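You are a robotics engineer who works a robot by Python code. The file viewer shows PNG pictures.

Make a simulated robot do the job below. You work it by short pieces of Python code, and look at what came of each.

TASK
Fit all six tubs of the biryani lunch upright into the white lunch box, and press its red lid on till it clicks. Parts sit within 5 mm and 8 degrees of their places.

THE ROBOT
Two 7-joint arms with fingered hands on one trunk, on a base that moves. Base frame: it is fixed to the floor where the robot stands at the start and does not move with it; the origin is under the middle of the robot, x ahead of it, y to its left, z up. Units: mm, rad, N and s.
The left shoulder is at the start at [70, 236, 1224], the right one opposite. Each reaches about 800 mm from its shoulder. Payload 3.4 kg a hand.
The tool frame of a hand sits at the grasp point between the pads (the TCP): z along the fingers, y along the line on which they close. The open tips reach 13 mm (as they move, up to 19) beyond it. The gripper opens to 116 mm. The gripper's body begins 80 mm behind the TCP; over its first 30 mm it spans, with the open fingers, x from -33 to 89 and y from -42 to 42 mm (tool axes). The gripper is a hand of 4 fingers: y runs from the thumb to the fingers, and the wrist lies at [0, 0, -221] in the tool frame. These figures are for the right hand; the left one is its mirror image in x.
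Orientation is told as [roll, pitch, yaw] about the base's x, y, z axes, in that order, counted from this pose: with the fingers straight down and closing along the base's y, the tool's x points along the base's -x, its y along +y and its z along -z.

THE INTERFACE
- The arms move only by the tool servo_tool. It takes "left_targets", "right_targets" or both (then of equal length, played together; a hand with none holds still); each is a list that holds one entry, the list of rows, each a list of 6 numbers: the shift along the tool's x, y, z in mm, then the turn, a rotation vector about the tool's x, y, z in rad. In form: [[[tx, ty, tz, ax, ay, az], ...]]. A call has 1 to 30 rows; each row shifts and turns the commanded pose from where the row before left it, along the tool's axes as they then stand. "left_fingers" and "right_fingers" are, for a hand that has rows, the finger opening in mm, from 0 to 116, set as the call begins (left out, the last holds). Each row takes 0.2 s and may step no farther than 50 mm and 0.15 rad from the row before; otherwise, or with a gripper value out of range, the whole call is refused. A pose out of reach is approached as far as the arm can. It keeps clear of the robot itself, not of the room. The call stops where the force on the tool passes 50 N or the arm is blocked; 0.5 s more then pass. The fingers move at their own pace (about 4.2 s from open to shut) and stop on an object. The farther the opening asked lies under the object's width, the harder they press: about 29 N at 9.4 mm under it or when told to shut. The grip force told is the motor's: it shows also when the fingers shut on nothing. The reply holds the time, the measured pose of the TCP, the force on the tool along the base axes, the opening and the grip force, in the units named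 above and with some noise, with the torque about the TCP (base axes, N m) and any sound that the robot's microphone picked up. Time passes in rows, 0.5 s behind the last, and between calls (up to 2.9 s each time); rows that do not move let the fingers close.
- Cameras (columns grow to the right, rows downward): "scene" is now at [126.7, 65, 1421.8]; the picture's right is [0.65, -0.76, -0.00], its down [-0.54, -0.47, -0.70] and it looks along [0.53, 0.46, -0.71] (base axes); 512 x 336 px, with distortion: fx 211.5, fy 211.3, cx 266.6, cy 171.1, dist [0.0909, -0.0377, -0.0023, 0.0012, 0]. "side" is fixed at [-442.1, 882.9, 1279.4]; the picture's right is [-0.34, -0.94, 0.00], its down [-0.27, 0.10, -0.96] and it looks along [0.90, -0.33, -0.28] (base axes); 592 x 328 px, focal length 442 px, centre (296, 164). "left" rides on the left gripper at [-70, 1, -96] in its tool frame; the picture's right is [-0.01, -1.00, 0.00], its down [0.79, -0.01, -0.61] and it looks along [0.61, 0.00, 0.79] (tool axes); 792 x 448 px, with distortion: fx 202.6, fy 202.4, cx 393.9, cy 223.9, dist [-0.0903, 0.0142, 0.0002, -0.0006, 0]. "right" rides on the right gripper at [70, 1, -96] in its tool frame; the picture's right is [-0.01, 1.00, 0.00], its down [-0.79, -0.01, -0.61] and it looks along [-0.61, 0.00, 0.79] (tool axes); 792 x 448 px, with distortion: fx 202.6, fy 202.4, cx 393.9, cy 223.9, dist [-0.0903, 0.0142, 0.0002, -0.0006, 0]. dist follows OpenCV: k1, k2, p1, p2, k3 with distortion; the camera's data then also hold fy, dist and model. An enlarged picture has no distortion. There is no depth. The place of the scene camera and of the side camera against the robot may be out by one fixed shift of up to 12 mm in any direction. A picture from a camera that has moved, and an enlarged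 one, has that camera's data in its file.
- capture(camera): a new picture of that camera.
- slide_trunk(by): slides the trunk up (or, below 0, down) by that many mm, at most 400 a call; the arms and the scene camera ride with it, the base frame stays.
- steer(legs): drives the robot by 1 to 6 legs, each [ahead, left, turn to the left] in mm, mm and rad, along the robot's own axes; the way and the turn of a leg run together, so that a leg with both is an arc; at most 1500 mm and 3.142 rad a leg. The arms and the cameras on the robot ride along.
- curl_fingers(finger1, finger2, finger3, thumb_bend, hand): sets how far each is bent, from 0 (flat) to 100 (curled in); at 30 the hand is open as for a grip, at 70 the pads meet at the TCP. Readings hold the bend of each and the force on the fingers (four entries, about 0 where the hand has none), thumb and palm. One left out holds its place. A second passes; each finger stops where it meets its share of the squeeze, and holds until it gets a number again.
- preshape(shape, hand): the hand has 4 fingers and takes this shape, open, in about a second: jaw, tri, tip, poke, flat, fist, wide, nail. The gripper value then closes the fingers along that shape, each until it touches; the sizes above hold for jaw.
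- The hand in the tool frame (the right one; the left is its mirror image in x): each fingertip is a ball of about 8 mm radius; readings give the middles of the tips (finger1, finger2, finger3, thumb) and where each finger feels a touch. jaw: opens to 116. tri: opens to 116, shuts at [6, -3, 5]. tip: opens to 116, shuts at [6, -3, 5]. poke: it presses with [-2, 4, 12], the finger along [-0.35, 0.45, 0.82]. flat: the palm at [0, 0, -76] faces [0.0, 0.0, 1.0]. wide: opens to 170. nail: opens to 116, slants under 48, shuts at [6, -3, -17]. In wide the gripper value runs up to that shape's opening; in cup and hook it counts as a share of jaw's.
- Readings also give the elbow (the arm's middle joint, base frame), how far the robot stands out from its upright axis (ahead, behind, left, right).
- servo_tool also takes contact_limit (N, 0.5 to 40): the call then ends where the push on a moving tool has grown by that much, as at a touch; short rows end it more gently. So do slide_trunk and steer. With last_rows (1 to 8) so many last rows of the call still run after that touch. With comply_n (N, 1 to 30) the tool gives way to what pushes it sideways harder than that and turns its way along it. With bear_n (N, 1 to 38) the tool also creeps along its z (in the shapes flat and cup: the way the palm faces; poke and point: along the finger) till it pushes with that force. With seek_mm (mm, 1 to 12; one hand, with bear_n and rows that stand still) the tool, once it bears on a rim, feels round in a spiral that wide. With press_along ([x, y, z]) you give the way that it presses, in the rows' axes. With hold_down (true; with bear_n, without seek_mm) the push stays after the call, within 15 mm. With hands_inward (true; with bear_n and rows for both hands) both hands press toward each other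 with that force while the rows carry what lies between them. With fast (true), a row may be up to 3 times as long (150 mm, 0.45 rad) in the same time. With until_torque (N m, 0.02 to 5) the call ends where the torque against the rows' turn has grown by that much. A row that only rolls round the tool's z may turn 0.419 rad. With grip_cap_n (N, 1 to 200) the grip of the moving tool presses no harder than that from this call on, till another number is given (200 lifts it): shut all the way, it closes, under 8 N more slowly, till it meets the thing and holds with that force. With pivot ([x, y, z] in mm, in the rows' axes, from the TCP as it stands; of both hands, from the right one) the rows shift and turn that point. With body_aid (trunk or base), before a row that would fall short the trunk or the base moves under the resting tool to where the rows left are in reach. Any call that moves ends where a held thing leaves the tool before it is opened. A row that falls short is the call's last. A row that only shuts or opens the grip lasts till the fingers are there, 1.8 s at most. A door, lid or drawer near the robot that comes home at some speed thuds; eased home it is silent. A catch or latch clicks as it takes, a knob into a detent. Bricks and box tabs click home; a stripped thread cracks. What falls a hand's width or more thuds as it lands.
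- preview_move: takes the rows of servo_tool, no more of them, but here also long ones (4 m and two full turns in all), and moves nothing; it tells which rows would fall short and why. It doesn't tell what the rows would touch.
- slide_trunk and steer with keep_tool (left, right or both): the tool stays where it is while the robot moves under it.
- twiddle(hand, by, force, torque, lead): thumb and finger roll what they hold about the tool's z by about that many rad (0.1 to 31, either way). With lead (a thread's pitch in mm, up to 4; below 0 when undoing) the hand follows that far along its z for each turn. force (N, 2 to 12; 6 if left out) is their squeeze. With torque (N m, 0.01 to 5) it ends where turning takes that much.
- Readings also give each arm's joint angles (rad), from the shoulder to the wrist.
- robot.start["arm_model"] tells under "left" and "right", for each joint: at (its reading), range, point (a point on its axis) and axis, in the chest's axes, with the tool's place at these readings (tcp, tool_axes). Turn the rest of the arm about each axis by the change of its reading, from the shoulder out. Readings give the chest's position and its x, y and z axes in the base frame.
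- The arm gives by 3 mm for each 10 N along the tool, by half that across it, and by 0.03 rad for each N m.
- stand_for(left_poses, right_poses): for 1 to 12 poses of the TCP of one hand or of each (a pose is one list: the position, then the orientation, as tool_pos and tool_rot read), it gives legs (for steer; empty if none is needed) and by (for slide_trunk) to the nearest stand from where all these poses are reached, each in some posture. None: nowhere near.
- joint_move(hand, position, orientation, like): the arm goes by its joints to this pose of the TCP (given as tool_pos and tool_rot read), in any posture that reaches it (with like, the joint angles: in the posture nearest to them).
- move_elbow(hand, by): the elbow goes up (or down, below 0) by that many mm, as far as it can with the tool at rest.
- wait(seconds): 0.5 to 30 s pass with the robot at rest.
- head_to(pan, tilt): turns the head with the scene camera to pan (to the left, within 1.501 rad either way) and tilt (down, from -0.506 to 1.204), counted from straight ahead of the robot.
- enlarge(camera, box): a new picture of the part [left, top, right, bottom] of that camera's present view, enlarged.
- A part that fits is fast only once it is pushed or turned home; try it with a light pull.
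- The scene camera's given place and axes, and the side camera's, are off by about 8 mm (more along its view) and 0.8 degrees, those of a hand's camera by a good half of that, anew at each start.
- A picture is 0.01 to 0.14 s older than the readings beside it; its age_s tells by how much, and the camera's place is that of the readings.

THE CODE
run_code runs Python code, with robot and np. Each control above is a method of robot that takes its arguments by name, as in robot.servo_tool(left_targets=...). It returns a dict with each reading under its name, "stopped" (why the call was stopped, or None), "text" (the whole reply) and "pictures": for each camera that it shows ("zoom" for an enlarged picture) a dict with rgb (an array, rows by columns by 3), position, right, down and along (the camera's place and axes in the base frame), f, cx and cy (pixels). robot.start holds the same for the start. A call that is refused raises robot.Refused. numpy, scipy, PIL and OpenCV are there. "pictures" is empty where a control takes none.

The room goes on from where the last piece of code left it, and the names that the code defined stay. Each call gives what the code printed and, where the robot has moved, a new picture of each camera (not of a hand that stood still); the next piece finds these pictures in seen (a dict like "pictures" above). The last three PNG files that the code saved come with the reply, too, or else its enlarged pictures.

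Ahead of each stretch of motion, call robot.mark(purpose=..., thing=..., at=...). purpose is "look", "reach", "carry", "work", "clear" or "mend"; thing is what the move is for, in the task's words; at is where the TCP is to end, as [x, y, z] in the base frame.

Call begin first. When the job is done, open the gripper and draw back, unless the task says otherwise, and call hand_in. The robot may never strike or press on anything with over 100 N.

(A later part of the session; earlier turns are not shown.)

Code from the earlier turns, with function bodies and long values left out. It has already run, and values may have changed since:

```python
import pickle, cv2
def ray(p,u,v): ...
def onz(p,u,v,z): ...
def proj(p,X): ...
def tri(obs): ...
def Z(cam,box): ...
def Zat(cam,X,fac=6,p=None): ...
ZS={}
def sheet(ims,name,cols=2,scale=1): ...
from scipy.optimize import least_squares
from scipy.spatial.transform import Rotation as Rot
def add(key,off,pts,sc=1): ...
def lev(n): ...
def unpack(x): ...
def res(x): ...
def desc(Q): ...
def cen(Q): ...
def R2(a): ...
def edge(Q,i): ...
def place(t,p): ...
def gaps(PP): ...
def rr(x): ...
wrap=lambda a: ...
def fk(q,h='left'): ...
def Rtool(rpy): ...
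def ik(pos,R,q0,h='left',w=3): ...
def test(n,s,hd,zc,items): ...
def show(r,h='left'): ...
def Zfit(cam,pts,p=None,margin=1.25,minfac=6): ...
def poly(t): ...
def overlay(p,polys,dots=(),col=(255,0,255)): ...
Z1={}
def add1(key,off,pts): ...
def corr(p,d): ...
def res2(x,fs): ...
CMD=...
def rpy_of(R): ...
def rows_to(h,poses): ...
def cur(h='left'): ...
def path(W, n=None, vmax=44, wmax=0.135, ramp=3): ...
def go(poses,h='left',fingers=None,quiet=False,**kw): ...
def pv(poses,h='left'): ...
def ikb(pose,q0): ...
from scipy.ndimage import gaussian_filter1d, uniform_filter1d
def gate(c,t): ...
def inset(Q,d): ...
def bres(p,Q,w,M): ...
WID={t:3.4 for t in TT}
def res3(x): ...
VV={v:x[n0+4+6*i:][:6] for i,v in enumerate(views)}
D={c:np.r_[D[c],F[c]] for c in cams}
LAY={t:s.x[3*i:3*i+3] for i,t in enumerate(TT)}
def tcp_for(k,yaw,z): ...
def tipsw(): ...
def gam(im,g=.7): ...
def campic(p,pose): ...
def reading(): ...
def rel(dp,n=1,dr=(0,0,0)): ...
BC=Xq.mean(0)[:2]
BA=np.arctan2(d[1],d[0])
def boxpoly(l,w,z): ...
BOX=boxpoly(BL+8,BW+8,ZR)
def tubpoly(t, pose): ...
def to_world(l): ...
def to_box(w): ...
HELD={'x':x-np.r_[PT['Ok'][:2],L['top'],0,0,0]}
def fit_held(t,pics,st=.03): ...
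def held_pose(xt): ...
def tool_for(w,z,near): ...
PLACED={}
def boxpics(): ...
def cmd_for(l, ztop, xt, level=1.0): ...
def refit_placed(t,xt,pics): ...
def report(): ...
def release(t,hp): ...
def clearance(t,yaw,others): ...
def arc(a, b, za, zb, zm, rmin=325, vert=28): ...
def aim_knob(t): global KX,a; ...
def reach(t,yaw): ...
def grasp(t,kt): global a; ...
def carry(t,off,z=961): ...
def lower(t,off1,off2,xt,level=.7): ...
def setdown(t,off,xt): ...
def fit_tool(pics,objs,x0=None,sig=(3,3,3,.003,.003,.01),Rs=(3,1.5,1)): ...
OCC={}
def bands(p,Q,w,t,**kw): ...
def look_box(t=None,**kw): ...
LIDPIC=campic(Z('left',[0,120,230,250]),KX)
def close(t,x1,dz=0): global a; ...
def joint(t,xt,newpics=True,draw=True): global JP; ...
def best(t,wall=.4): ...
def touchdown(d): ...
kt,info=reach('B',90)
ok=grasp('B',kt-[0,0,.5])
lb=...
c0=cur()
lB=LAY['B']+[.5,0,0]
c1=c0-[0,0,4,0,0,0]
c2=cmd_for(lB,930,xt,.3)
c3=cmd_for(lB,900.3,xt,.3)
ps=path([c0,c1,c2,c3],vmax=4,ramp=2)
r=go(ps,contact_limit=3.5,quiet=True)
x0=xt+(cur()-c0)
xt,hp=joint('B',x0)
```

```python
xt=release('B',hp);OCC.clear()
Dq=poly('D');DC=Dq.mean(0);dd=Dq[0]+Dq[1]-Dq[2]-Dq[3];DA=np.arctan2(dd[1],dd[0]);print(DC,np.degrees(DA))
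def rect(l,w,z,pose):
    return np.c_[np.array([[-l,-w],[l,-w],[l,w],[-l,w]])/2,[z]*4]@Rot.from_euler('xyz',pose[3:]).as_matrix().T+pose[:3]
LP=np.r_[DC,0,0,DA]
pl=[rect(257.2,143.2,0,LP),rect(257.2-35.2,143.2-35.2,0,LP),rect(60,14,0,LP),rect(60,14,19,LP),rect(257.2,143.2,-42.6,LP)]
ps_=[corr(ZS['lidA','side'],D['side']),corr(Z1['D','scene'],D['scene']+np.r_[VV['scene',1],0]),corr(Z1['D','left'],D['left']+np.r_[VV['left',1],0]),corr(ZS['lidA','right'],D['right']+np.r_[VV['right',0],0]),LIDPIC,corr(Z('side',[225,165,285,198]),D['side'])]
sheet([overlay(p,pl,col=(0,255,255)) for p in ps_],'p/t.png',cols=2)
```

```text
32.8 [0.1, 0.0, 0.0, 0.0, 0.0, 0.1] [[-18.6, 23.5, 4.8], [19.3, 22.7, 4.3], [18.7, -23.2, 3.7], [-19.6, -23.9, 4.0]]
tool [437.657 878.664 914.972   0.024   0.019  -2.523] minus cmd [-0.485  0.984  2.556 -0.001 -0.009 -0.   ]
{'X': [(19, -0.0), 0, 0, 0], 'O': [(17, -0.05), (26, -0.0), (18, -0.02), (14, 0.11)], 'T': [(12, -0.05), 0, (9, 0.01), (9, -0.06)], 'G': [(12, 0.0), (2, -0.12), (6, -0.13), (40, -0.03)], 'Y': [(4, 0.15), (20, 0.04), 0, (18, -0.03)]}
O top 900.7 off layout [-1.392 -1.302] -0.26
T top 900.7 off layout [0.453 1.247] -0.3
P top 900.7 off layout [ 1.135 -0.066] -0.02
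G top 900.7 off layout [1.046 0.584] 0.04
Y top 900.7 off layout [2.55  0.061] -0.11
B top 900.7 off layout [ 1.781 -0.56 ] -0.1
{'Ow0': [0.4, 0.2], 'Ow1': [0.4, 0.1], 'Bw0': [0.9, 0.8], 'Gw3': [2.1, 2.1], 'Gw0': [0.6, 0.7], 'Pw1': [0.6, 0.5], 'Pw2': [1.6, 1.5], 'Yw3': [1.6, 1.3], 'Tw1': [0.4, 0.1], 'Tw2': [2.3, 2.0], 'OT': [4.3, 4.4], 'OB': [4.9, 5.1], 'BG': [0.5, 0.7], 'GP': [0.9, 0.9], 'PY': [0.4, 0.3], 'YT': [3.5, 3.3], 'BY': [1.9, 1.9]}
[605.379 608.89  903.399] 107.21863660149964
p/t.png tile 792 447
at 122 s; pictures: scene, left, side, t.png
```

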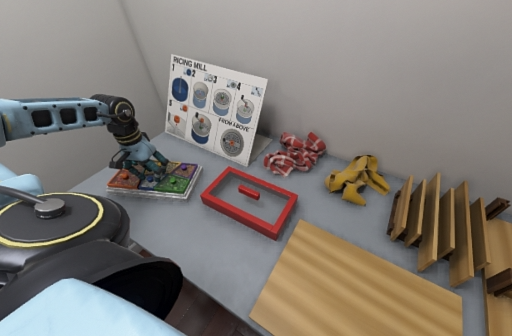

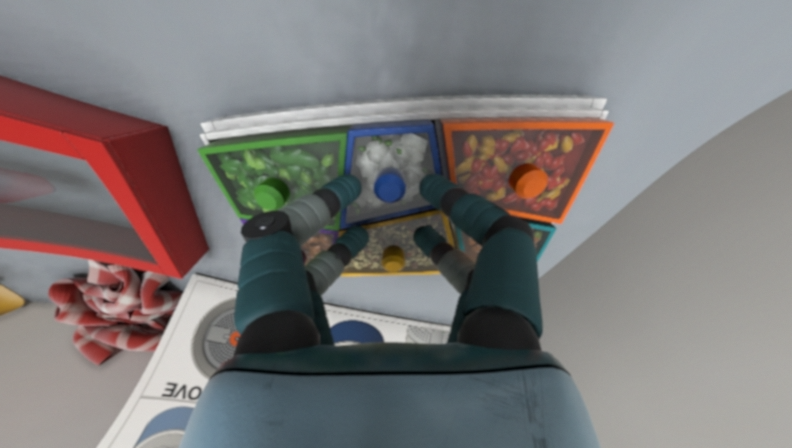

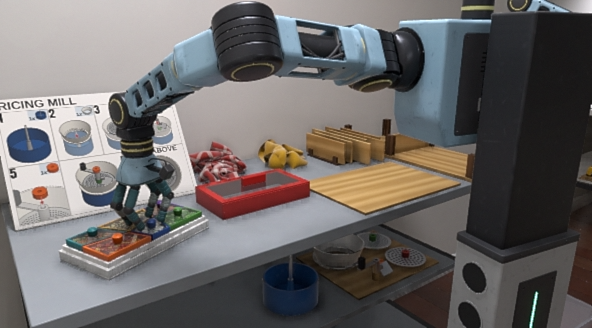

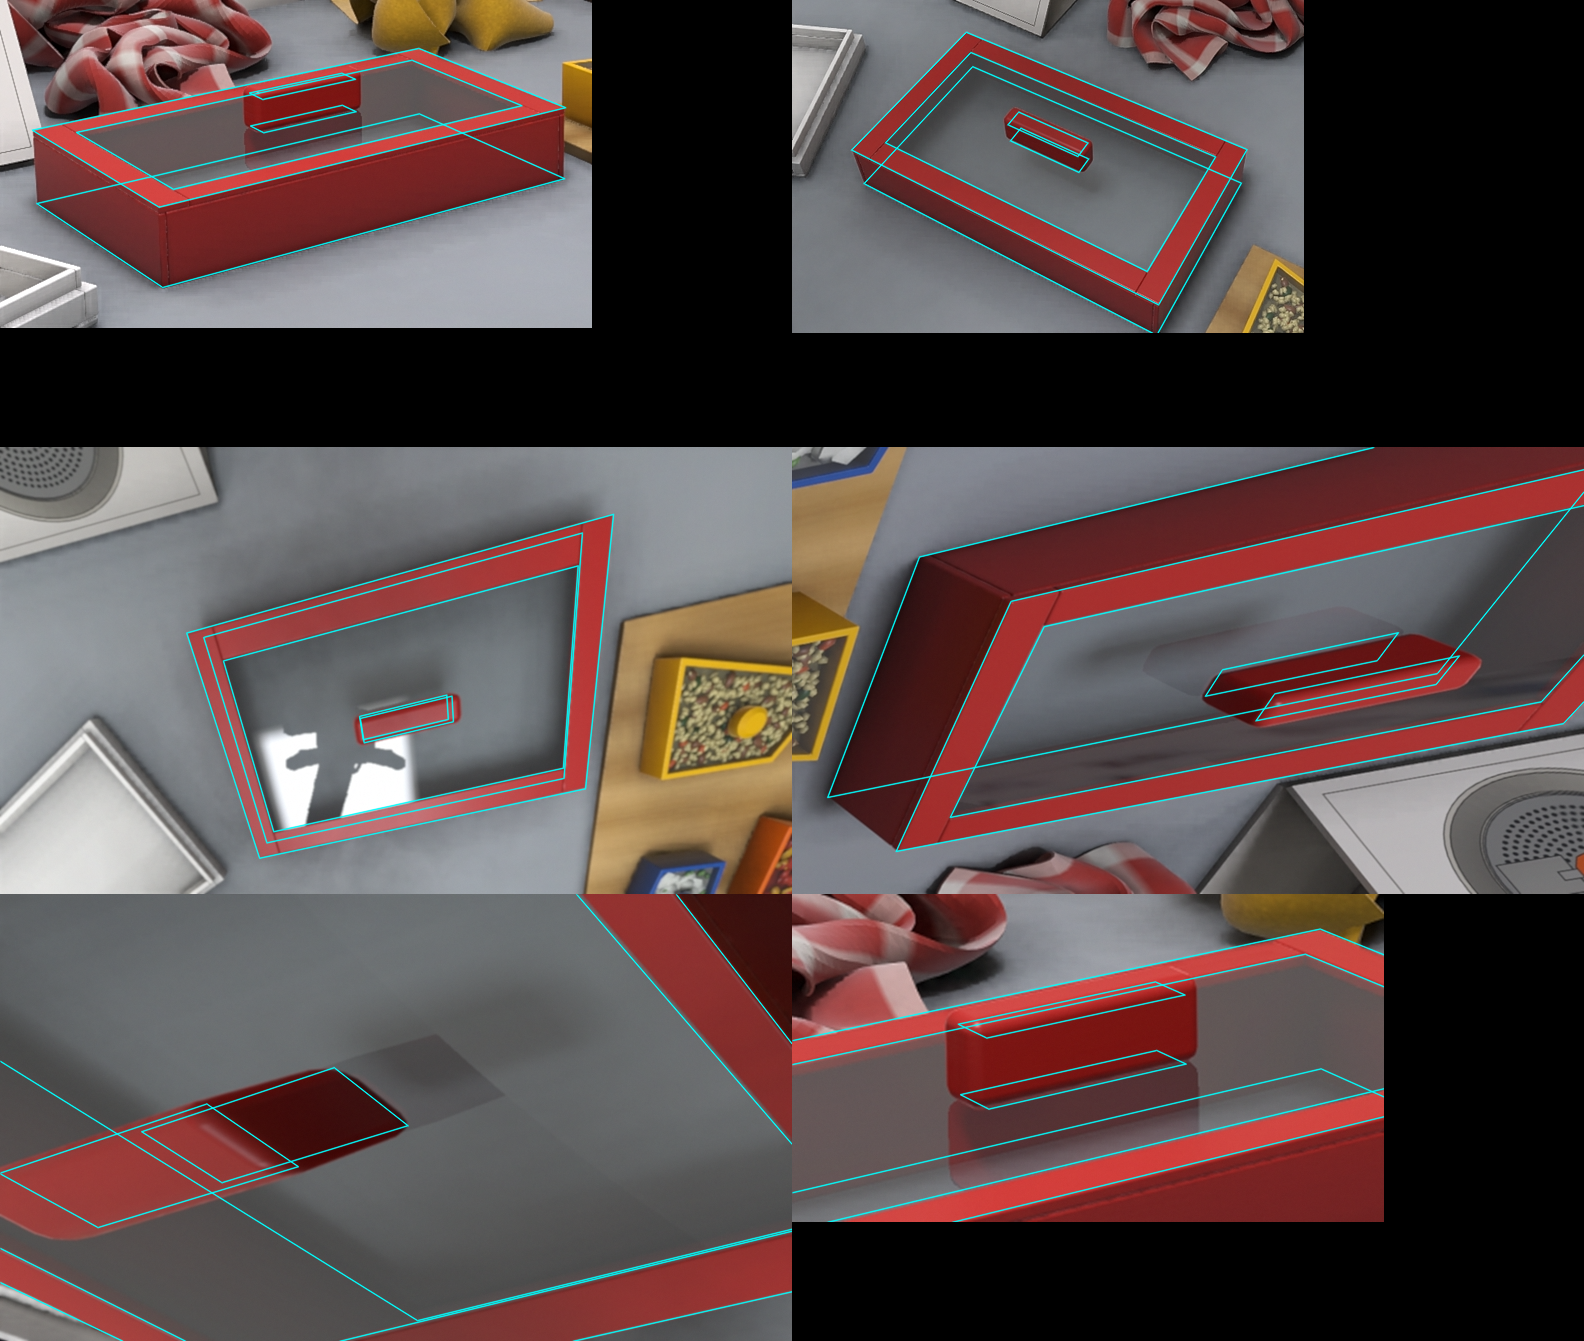

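```python
c=cur();g=np.r_[DC[:2]+[1,-1],936,0,0,c[5]+wrap(DA-c[5])]
W=arc(c,g,c[2]+28,950,962);p=path(W);s=pv(np.vstack([p,g-[0,0,20,0,0,0]]));print(len(p),s,g)
if 'every row' in s:
    robot.mark(purpose='reach',thing='red lid',at=[float(g[0]),float(g[1]),918])
    r=go(p)
def redge(p,Q,sign,R=3,seg=8):
    # red/not-red edges along polygon Q; sign +1: red lies inside, -1: outside
    im=p['rgb'].astype(np.float32);H,W=im.shape[:2];out=[]
    N=np.cross(Q[2]-Q[0],Q[3]-Q[1]);N/=np.linalg.norm(N);ds=np.arange(-R-1.5,R+1.51,.1)
    for i in range(4):
        a,b=Q[i],Q[(i+1)%4];l=np.linalg.norm(b-a);e=(b-a)/l;n=np.cross(N,e)*sign
        for s in np.arange(4+seg/2,l-4-seg/2,seg):
            X=a+(s+np.linspace(-seg/2,seg/2,7))[:,None,None]*e+ds[None,:,None]*n
            if ((X-p['position'])@p['along']).min()<15: continue
            uv=proj(p,X.reshape(-1,3)).reshape(7,-1,2).astype(np.float32)
            if uv.min()<1 or uv[...,0].max()>W-2 or uv[...,1].max()>H-2: continue
            tg=uv[-1,len(ds)//2]-uv[0,len(ds)//2];tg/=np.linalg.norm(tg);dv=uv[3,-1]-uv[3,0];pxmm=abs(dv[0]*tg[1]-dv[1]*tg[0])/(ds[-1]-ds[0])
            if pxmm<.6: continue
            c=cv2.remap(im,uv[...,0],uv[...,1],cv2.INTER_LINEAR).mean(0);f=c[:,0]-c[:,1]
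            G=gaussian_filter1d(f,max(1.5,6/pxmm),order=1);j=15+np.argmax(G[15:-15])
            if j in (15,len(ds)-16) or f[j+14]-f[j-14]<.4*f[j+14] or gate(c[j+14:j+15],'D')[0]<=0: continue
            out.append((i,*proj(p,a+s*e+ds[j]*n)[0],pxmm,ds[j],0))
    return np.array(out).reshape(-1,6)
LD=np.array([257.2,143.2,17.8])
def lidpolys(pose,ld=None):
    l,w,b=LD if ld is None else ld
    return {1:rect(l,w,0,pose),-1:rect(l-2*b,w-2*b,0,pose)}
def fit_lid(pics,x0,sig,free=False,Rs=(5,2,1)):
    # tool pose in the lid's frame
    x=np.r_[x0,LD];xi=x.copy()
    for R in Rs:
        Q=lidpolys(np.zeros(6),x[6:]);MM=[(p,s,redge(campic(p,x[:6]),Q[s],s,R)) for p in pics for s in Q];MM=[m for m in MM if len(m[2])>1];cc=max(1,R)
        def f(x):
            Q=lidpolys(np.zeros(6),x[6:]);C={id(p):campic(p,x[:6]) for p in pics}
            e=np.concatenate([bres(C[id(p)],Q[s],0,M)/M[:,3]/np.hypot(.12,.6/M[:,3]) for p,s,M in MM])
            return np.r_[np.sign(e)*cc*np.sqrt(np.log1p((e/cc)**2)),(x-xi)/np.r_[sig,[.5 if free else .001]*3]]
        x=least_squares(f,x,x_scale='jac').x
    Q=lidpolys(np.zeros(6),x[6:]);info={}
    for s in Q:
        E=np.vstack([np.c_[M[:,0],bres(campic(p,x[:6]),Q[s],0,M)/M[:,3]] for p,s2,M in MM if s2==s]);info[s]=[(int((E[:,0]==i).sum()),round(float(np.median(E[E[:,0]==i,1])),2)) if (E[:,0]==i).any() else 0 for i in range(4)]
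    return x,info
def lidpics(): return [Z('left',b) for b in ([130,0,400,153],[390,0,660,153],[200,110,400,223],[390,110,590,223],[300,220,490,327])]
LPs=lidpics();rd=reading()
x0=np.r_[R2(-DA)@(rd[:2]-DC[:2]),rd[2]-DC[2],rd[3:5],wrap(rd[5]-DA)]
xl,info=fit_lid(LPs,x0,[3,3,3,.003,.003,.01],free=True);print(x0,xl,info)
sheet([gam(overlay(campic(p,xl[:6]),list(lidpolys(np.zeros(6),xl[6:]).values())+[rect(68,16,21,np.zeros(6))],col=(0,255,255))) for p in (LPs[0],LPs[1],Z('left',[230,70,560,257]),LPs[4])],'p/t.png',cols=2)
```

```text
18 every row is in reach [606.379 607.89  936.      0.      0.     -4.412]
stopped None t 127.1
  tool_pos [604.2, 608.2, 937.7]
  tool_rot [0.004, -0.002, 1.867]
  wrist_force [-0.3, 0.7, -0.2]
  wrist_torque [0.0, 0.0, -0.01]
  gripper_width 33.0
  grasp_force 0.0
  finger forces [0.0, 0.1, 0.0, 0.0, 0.1, 0.0]
  fingertips [[-18.6, 23.5, 4.8], [19.3, 23.1, 5.6], [18.3, -22.9, 5.4], [-19.6, -23.9, 4.0]]
  joint angles [1.1, 1.445, -1.283, 2.066, -1.707, 1.44, 0.817]
  elbow [332.3, 735.2, 1204.5]
  left joints allow a turn about the tool's z of [3.665, -2.094]
  cmd [606.379 607.89  936.      0.      0.      1.871]
[-0.31   1.331 34.301  0.004 -0.002 -0.004] [ -0.015   0.081  34.435   0.006  -0.002  -0.005 257.204 143.29   16.906] {1: [(20, -0.03), 0, (19, -0.01), (16, -0.08)], -1: [(18, -0.03), 0, (20, 0.0), (11, 0.86)]}
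p/t.png tile 792 447
at 127 s; pictures: scene, left, side, t.png
```

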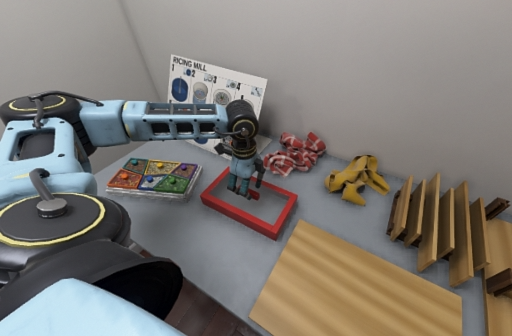

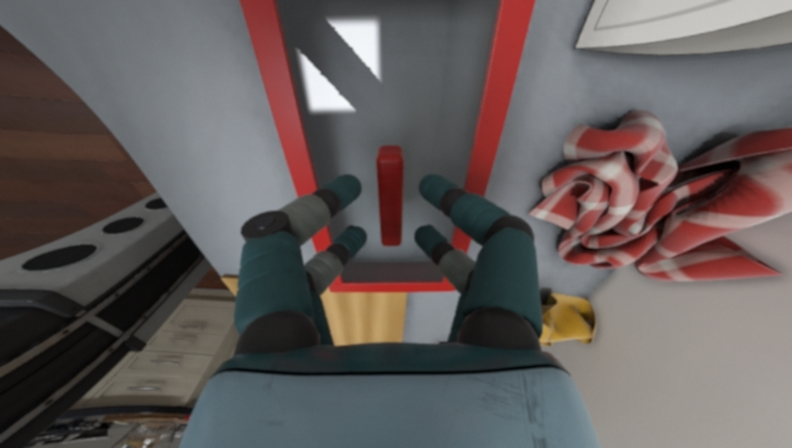

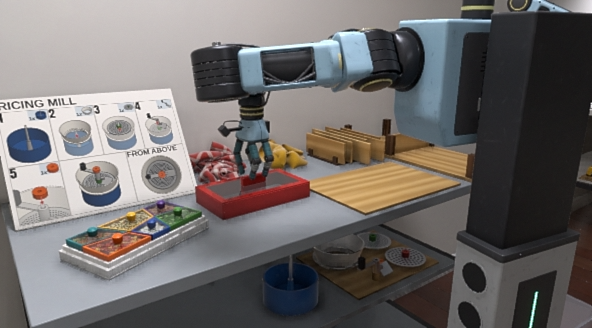

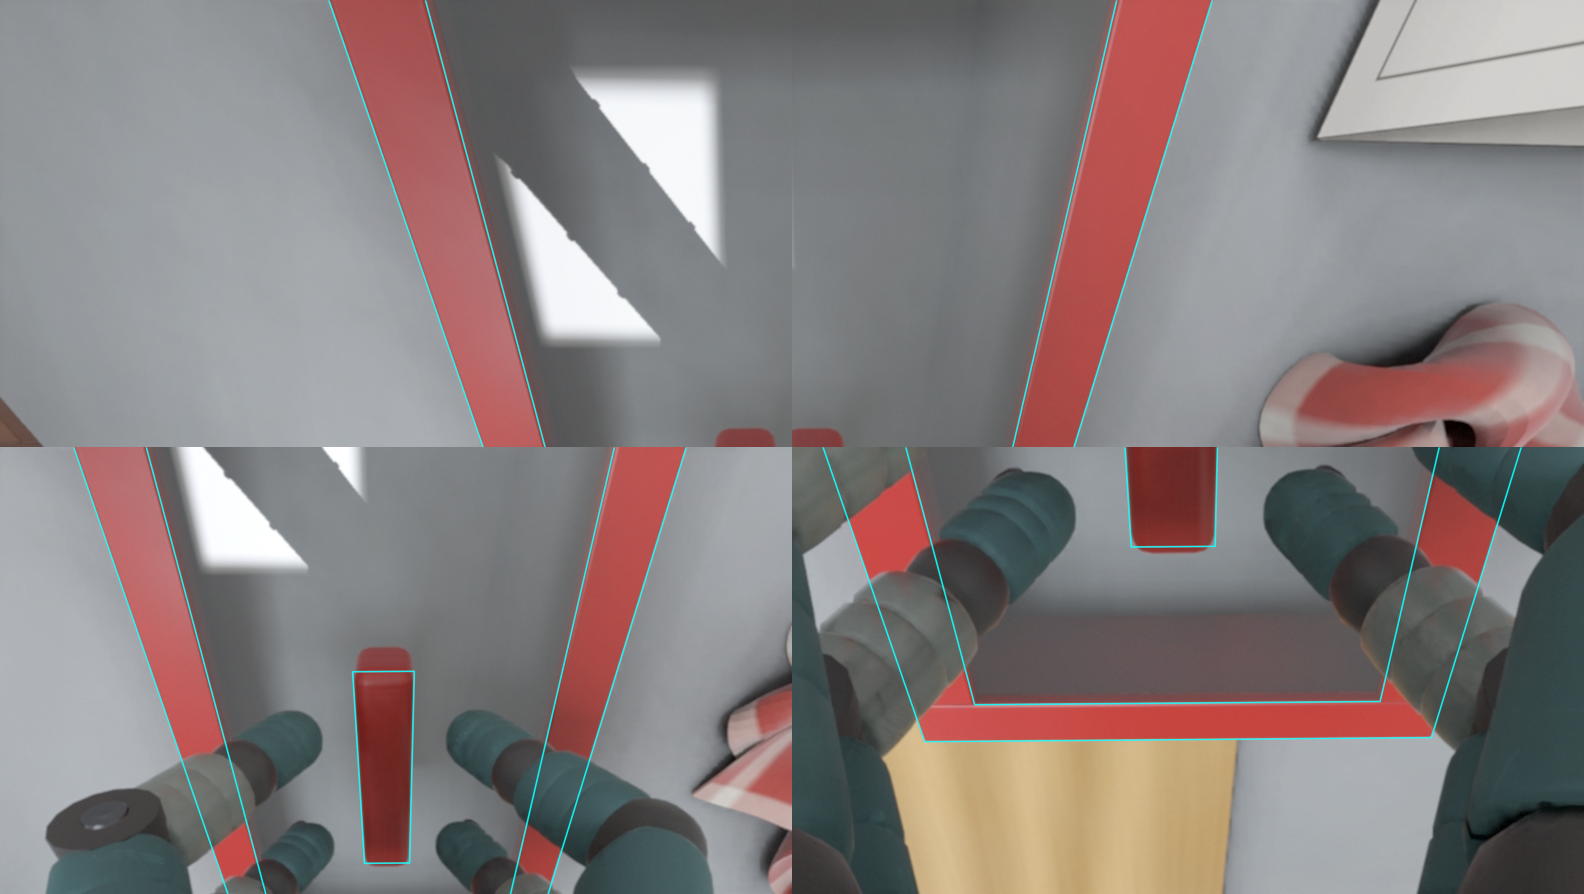

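```python
LD=np.array([257.3,143.3,16.9])
c0=cur();c1=c0+[0,0,-19.4,0,0,.005]
r=go(path([c0,c1],vmax=5,ramp=1),contact_limit=3.5,quiet=True)
if not r['stopped']:
    r=go(rel([0,0,0],2),fingers=3,grip_cap_n=30);print(r.get('left_mean force'))
LPs=lidpics();xl,info=fit_lid(LPs,xl[:6]+(c1-c0),[3,3,3,.004,.004,.01]);print(xl,info)
sheet([gam(overlay(campic(p,xl[:6]),list(lidpolys(np.zeros(6),xl[6:]).values())+[rect(68,16,21,np.zeros(6))],col=(0,255,255))) for p in (Z('left',[230,70,560,257]),)]+[Z('side',[215,150,295,194])['rgb']],'p/t.png',cols=2)
```

```text
stopped None t 130.1
  tool_pos [603.8, 607.1, 919.7]
  tool_rot [0.005, 0.004, 1.877]
  wrist_force [-0.7, 0.7, 0.2]
  wrist_torque [-0.1, 0.0, 0.0]
  gripper_width 14.8
  grasp_force 28.9
  finger forces [26.4, 26.2, 26.5, 0.0, 26.2, 0.1]
  fingertips [[-19.6, 11.8, 4.0], [18.7, 11.6, 4.0], [19.5, -13.1, 3.8], [-19.4, -13.2, 3.1]]
  joint angles [1.066, 1.433, -1.304, 2.053, -1.735, 1.398, 0.829]
  elbow [331.6, 731.8, 1198.6]
  left_mean force [0.24, 0.17, 0.18]
  left_touch [[-19.5, 8.0, 3.9], [19.3, 8.0, 3.8], [18.2, -7.7, 4.5], [-18.5, -8.3, 3.1]]
  right_mean force [-0.01, 0.08, -0.12]
  left joints allow a turn about the tool's z of [3.84, -2.094]
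  cmd [606.379 607.89  916.6     0.      0.      1.876]
[0.24, 0.17, 0.18]
[ -0.052   0.355  15.592   0.012   0.003   0.005 257.3   143.3    16.9  ] {1: [(15, 0.01), 0, (16, 0.0), (15, -0.13)], -1: [(18, -0.03), 0, (18, -0.01), (12, 0.77)]}
p/t.png tile 792 447
at 130 s; pictures: scene, left, side, t.png
```

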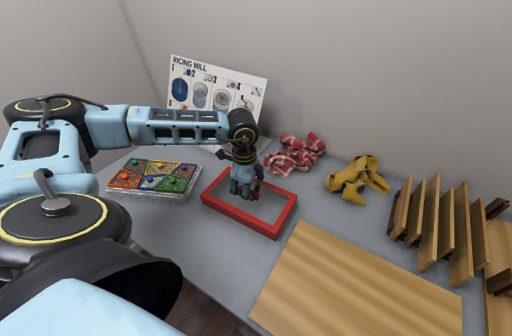

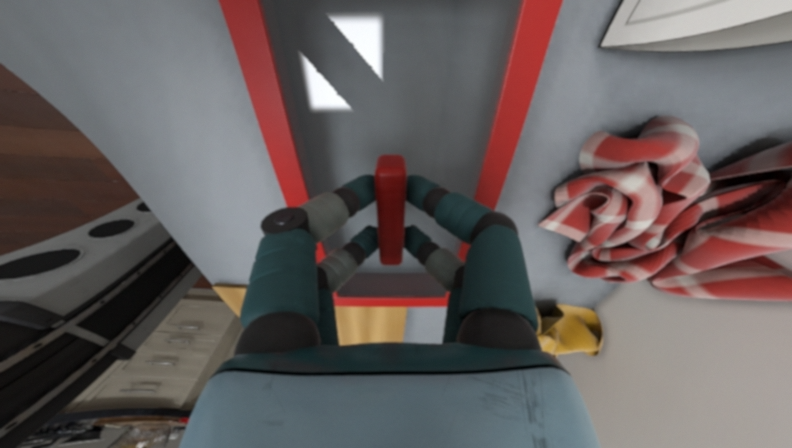

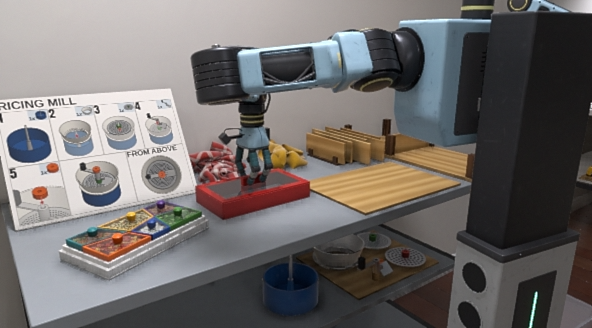

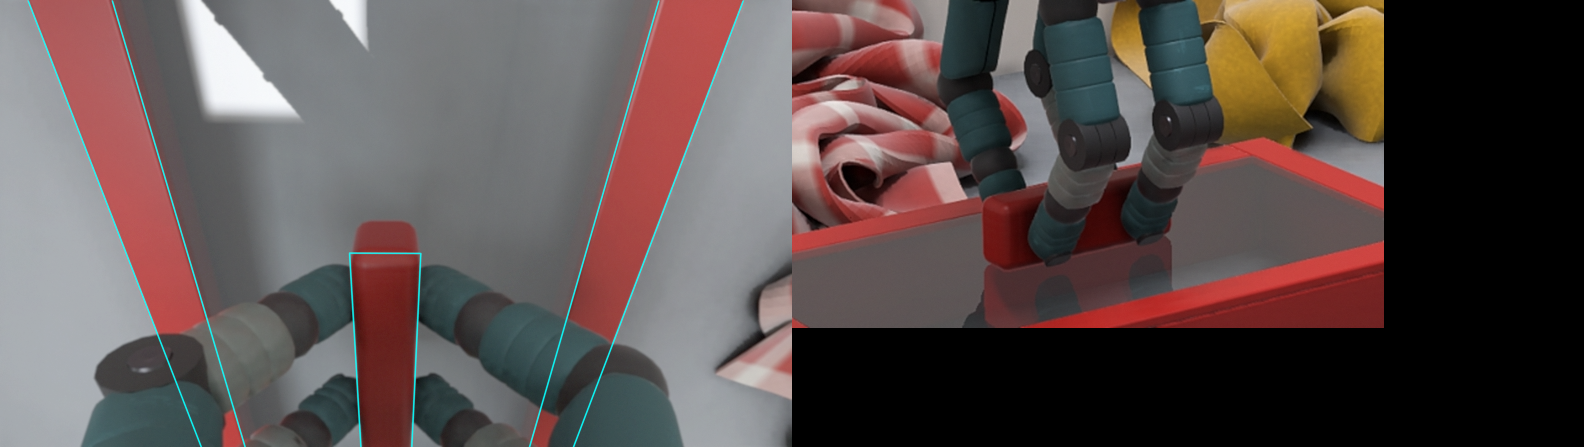

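```python
HL=xl[:6].copy();c=cur();LA=c[5]+wrap(BA+np.pi-c[5])
g=np.r_[BC+R2(LA)@HL[:2]+[1,-1.5],959,0,0,LA+HL[5]]
p=path(arc(c,g,c[2]+55,982,1000),vmax=36);s=pv(np.vstack([p,g-[0,0,35,0,0,0]]));print(len(p),s,g)
def joint_lid(xt,draw=True,newpics=True):
    global JL,HL
    if newpics:
        JL=dict(left=lidpics()+[Z('left',[260,0,530,153]),Z('left',[290,110,500,229])],side=[Z('side',[48,205,146,260]),Z('side',[120,170,218,225]),Z('side',[50,232,148,287]),Z('side',[115,205,213,260])],scene=[Z('scene',[95,145,175,198]),Z('scene',[135,150,215,203])])
    rd=reading();x=np.r_[xt,[-.23,-.25,1.,0,0,0],[-1.3,-.6,.8,-.001,0,0],HL];xi=x.copy();xi[:6]=rd
    Q={k:tubpoly(k,v) for k,v in PLACED.items()};Q['X']=BOX
    def st(x):
        C={id(p):campic(p,x[:6]) for p in JL['left']}
        for c,o in (('side',6),('scene',12)): C.update({id(p):corr(p,D[c]+np.r_[x[o:o+6],0]) for p in JL[c]})
        HELD['x']=x[18:24].copy();lp=held_pose(x[:6]);return C,lp,lidpolys(lp)
    for R in (4,2,1):
        C,lp,LQ=st(x);OCC.clear();OCC.update({k:Q[k] for k in PLACED})
        MM=[(c,p,k,bands(C[id(p)],Q[k],WID[k],k,R=R,seg=6,mins=1.2)) for c in JL for p in JL[c] for k in Q]
        MM+=[(c,p,s,redge(C[id(p)],LQ[s],s,R)) for c in JL for p in JL[c] for s in LQ]
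        MM=[m for m in MM if len(m[3])>2];cc=max(1,R)
        def rs(C,LQ,p,k,M): return (bres(C[id(p)],LQ[k],0,M) if k in LQ else bres(C[id(p)],Q[k],WID[k],M))/M[:,3]
        def f(x):
            C,lp,LQ=st(x)
            e=np.concatenate([rs(C,LQ,p,k,M)/np.hypot(.4 if k==-1 else .15,.5/M[:,3]) for c,p,k,M in MM])
            return np.r_[np.sign(e)*cc*np.sqrt(np.log1p((e/cc)**2)),(x-xi)/([3,3,3,.002,.002,.003]+[.3]*3+[.0002]*3+[2]*3+[.002]*3+[2,2,2,.03,.03,.03])]
        x=least_squares(f,x,x_scale='jac',max_nfev=15).x
    C,lp,LQ=st(x);HL=x[18:24].copy()
    for c in JL:
        o={}
        for k in list(Q)+[1,-1]:
            E=[np.c_[M[:,0],rs(C,LQ,p,k,M)] for c2,p,k2,M in MM if c2==c and k2==k]
            if E: E=np.vstack(E);o[k]=[(int((E[:,0]==i).sum()),round(float(np.median(E[E[:,0]==i,1])),1)) if (E[:,0]==i).any() else 0 for i in range(4)]
        print(c,o)
    bot=rect(LD[0],LD[1],-42.6,lp)
    print('tool',x[:6],'minus cmd',x[:6]-cur(),'held',HL,'side',x[6:12],'scene',x[12:18]);print('lid',lp,'bottom centre in box',R2(-BA)@(bot.mean(0)[:2]-BC),'yaw',wrap(lp[5]-BA-np.pi),'bottom z',bot[:,2])
    if draw: sheet([gam(overlay(C[id(p)],list(Q.values())+list(LQ.values())+[bot],col=(0,255,255)),.8) for p in (JL['left'][5],JL['left'][4],JL['scene'][0],JL['scene'][1],JL['side'][2],JL['side'][3])],'p/t.png',cols=2)
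    return x[:6].copy(),lp
if 'every row' in s:
    robot.mark(purpose='carry',thing='red lid',at=[float(g[0]),float(g[1]),937])
    r=go(p);xt,lp=joint_lid(reading()+[-1,0,-1,0,0,0])
```

```text
15 every row is in reach [444.453 889.515 959.      0.      0.      2.254]
stopped None t 134.4
  tool_pos [444.9, 890.7, 959.8]
  tool_rot [0.001, -0.001, 2.247]
  wrist_force [0.8, 0.1, -1.3]
  wrist_torque [0.0, -0.02, 0.01]
  gripper_width 15.1
  grasp_force 28.7
  finger forces [26.9, 26.1, 26.7, 0.0, 26.5, 0.0]
  fingertips [[-19.6, 11.8, 4.0], [19.3, 13.0, 4.0], [19.5, -13.1, 3.8], [-19.4, -13.2, 3.1]]
  joint angles [1.218, 1.953, -1.492, 1.545, -1.433, 1.326, 0.154]
  elbow [203.6, 716.1, 1251.9]
  left_touch [[-19.7, 8.3, 3.7], [18.9, 7.7, 4.0], [18.8, -8.2, 3.8], [-18.7, -8.2, 3.4]]
  left joints allow a turn about the tool's z of [3.142, -2.793]
  cmd [444.453 889.515 959.      0.      0.      2.254]
left {'Y': [0, 0, (7, -0.0), 0], 'B': [0, (4, 0.0), 0, (2, 0.0)], 1: [(18, -0.0), 0, (18, 0.0), (16, 0.0)], -1: [(32, -0.1), 0, (30, 0.0), (5, 0.1)]}
side {'P': [0, 0, (4, -0.3), (8, -0.1)], 'Y': [0, 0, (8, 0.2), (4, -0.0)], 'X': [0, 0, 0, (14, 0.1)], 1: [(9, -0.1), (16, 0.1), 0, (16, -0.1)], -1: [(7, 0.1), (12, -0.3), (46, -0.1), (12, -0.1)]}
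scene {'P': [(8, -0.1), 0, 0, (5, 0.1)], 'G': [0, (7, 0.0), (1, -0.2), 0], 'Y': [0, 0, (9, 0.1), 0], 'B': [0, (3, -0.2), (4, 0.1), 0], 1: [(16, -0.2), (14, -0.0), (36, 0.1), (16, 0.0)], -1: [(30, 0.0), (10, 0.1), (40, -0.1), (12, -0.1)]}
tool [443.638 890.547 960.78    0.004  -0.005   2.244] minus cmd [-0.815  1.032  1.78   0.004 -0.005 -0.01 ] held [-0.503  0.298 15.523  0.029  0.009  0.008] side [-0.21  -0.244  1.096 -0.    -0.     0.   ] scene [-1.421 -0.904 -0.578 -0.002  0.001  0.002]
lid [443.733 891.54  945.279  -0.025  -0.014   2.237] bottom centre in box [-0.771  1.271] yaw -0.01208237071637086 bottom z [902.677 906.318 902.716 899.075]
p/t.png tile 792 447
at 134 s; pictures: scene, left, side, t.png
```

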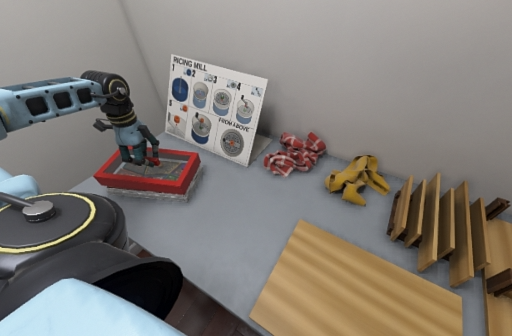

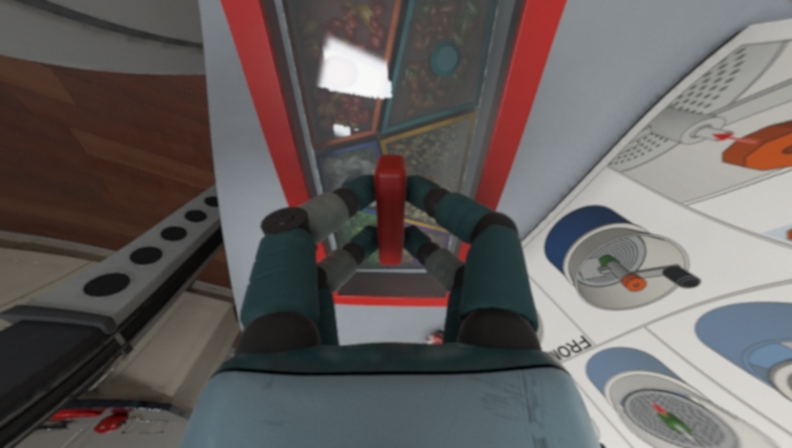

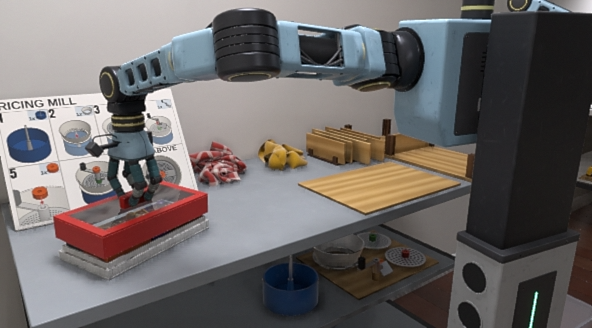

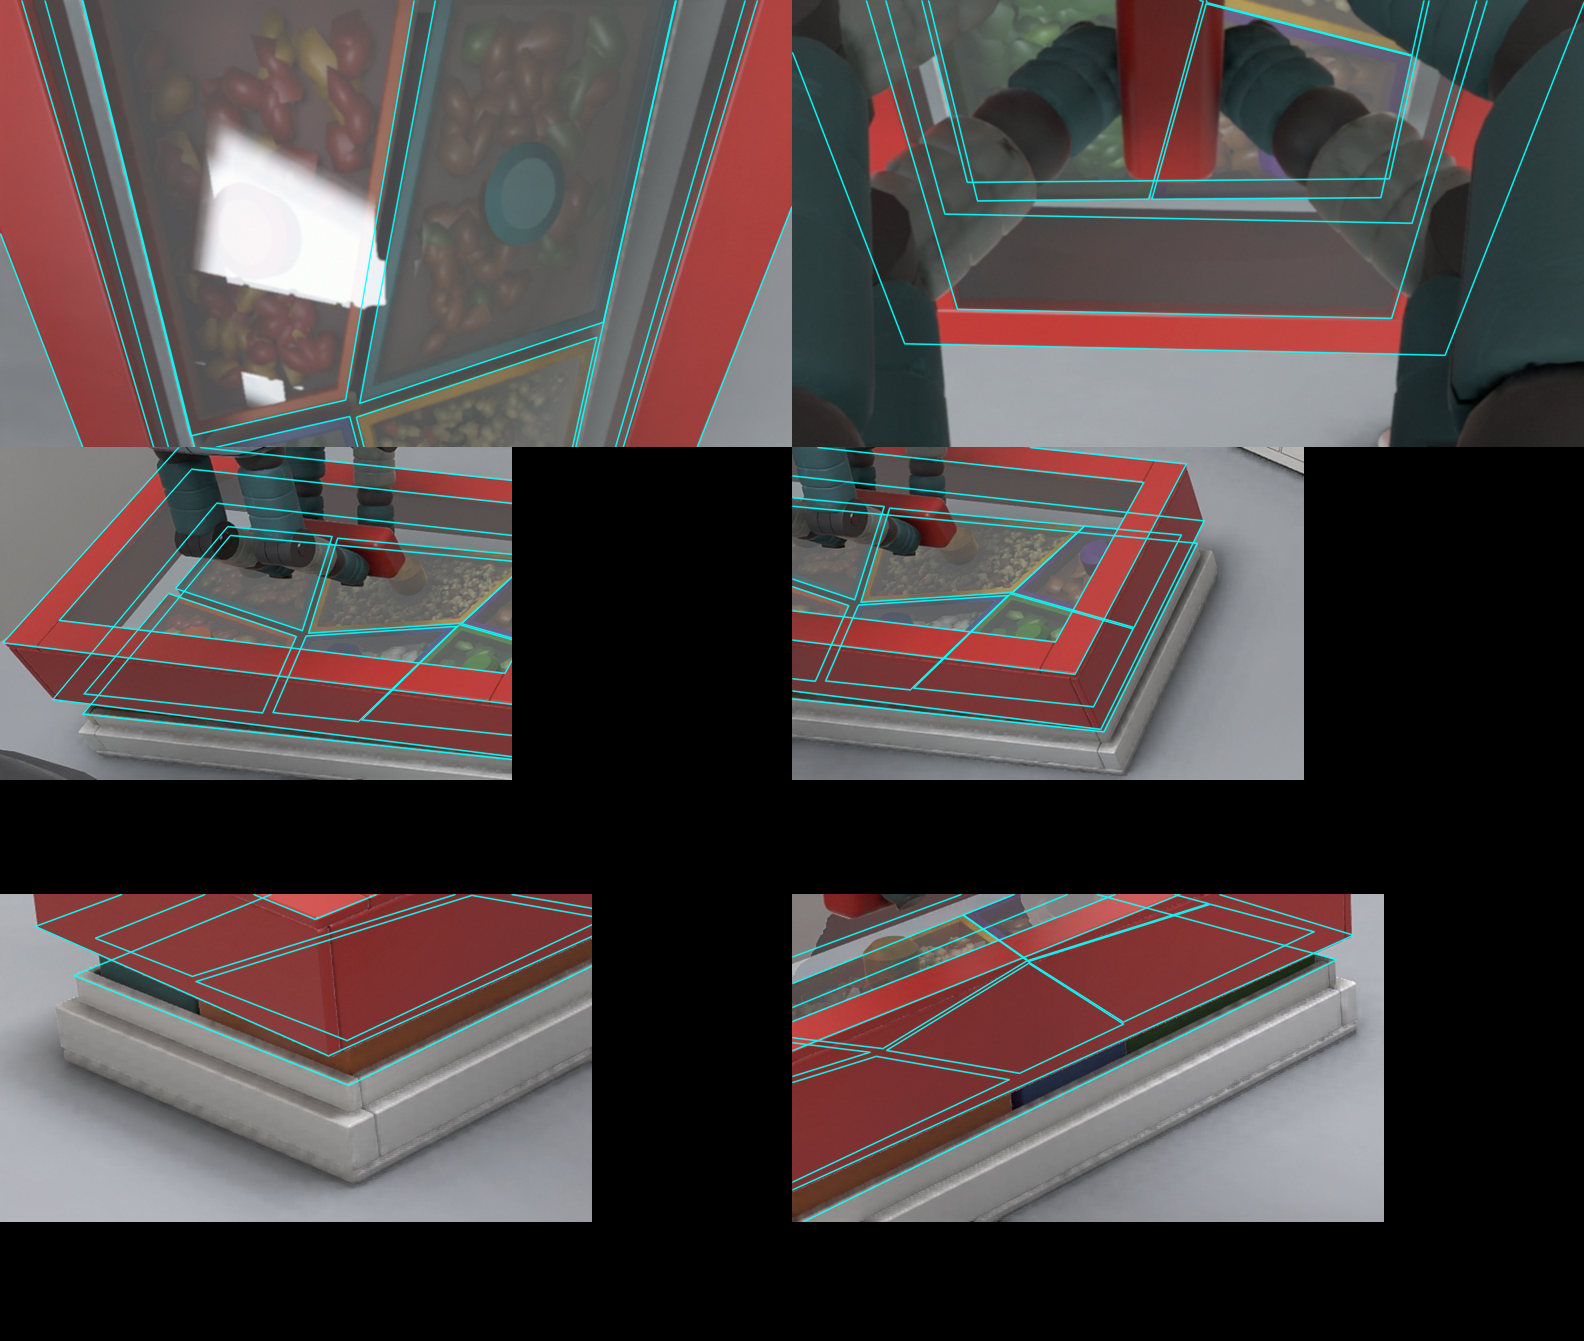

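```python
def lid_cmd(ztop,xt,gain=1.):
    Rz=Rot.from_euler('z',BA+np.pi).as_matrix()
    des=np.r_[np.r_[BC,ztop]+Rz@HL[:3],rpy_of(Rz@Rtool(HL[3:]))];d=des-xt;d[5]=wrap(d[5]);d[[0,1,3,4,5]]*=gain
    return cur()+d
c0=cur();c1=lid_cmd(892+42.6,xt);print(c1-c0)
r=go(path([c0,c1+[0,0,4,0,0,0],c1],n=5,ramp=1),contact_limit=3,quiet=True);print(r['left_wrist_force'])
xt,lp=joint_lid(xt+(c1-c0))
```

```text
[  0.142   0.152 -10.657   0.025   0.014   0.012]
[-0.5, 0.2, -0.7]
left {'G': [0, 0, (3, -0.1), 0], 'Y': [0, 0, (4, -0.1), 0], 'B': [0, (3, -0.0), 0, 0], 1: [(18, -0.0), 0, (18, 0.0), (16, 0.0)], -1: [(32, 0.0), 0, (30, 0.0), (6, 0.1)]}
side {'P': [0, 0, (1, -0.6), (12, 0.1)], 'Y': [0, 0, (14, 0.1), (1, -0.3)], 1: [(14, -0.1), (23, -0.0), 0, (16, -0.1)], -1: [(10, 0.1), (12, -0.4), (47, -0.0), (12, 0.0)]}
scene {'P': [(9, -0.0), 0, 0, (4, 0.1)], 'G': [0, (9, 0.0), (3, -0.2), 0], 'Y': [0, 0, (9, 0.0), 0], 'B': [0, (5, -0.1), (2, 0.1), 0], 1: [(29, -0.1), (14, 0.0), (36, 0.1), (16, 0.0)], -1: [(30, 0.1), (10, 0.1), (41, -0.1), (12, -0.1)]}
tool [443.886 890.464 950.398   0.029   0.01    2.259] minus cmd [-0.708  0.798  2.056  0.004 -0.004 -0.008] held [-0.508  0.335 15.54   0.028  0.008  0.007] side [-0.133 -0.159  0.873 -0.    -0.    -0.   ] scene [-1.289 -0.588 -0.398 -0.002  0.001  0.001]
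lid [443.834 891.034 934.857   0.001   0.002   2.251] bottom centre in box [ 0.364 -0.093] yaw 0.0026856285651373213 bottom z [892.443 891.91  892.07  892.603]
p/t.png tile 792 447
at 136 s; pictures: scene, left, side, t.png
```

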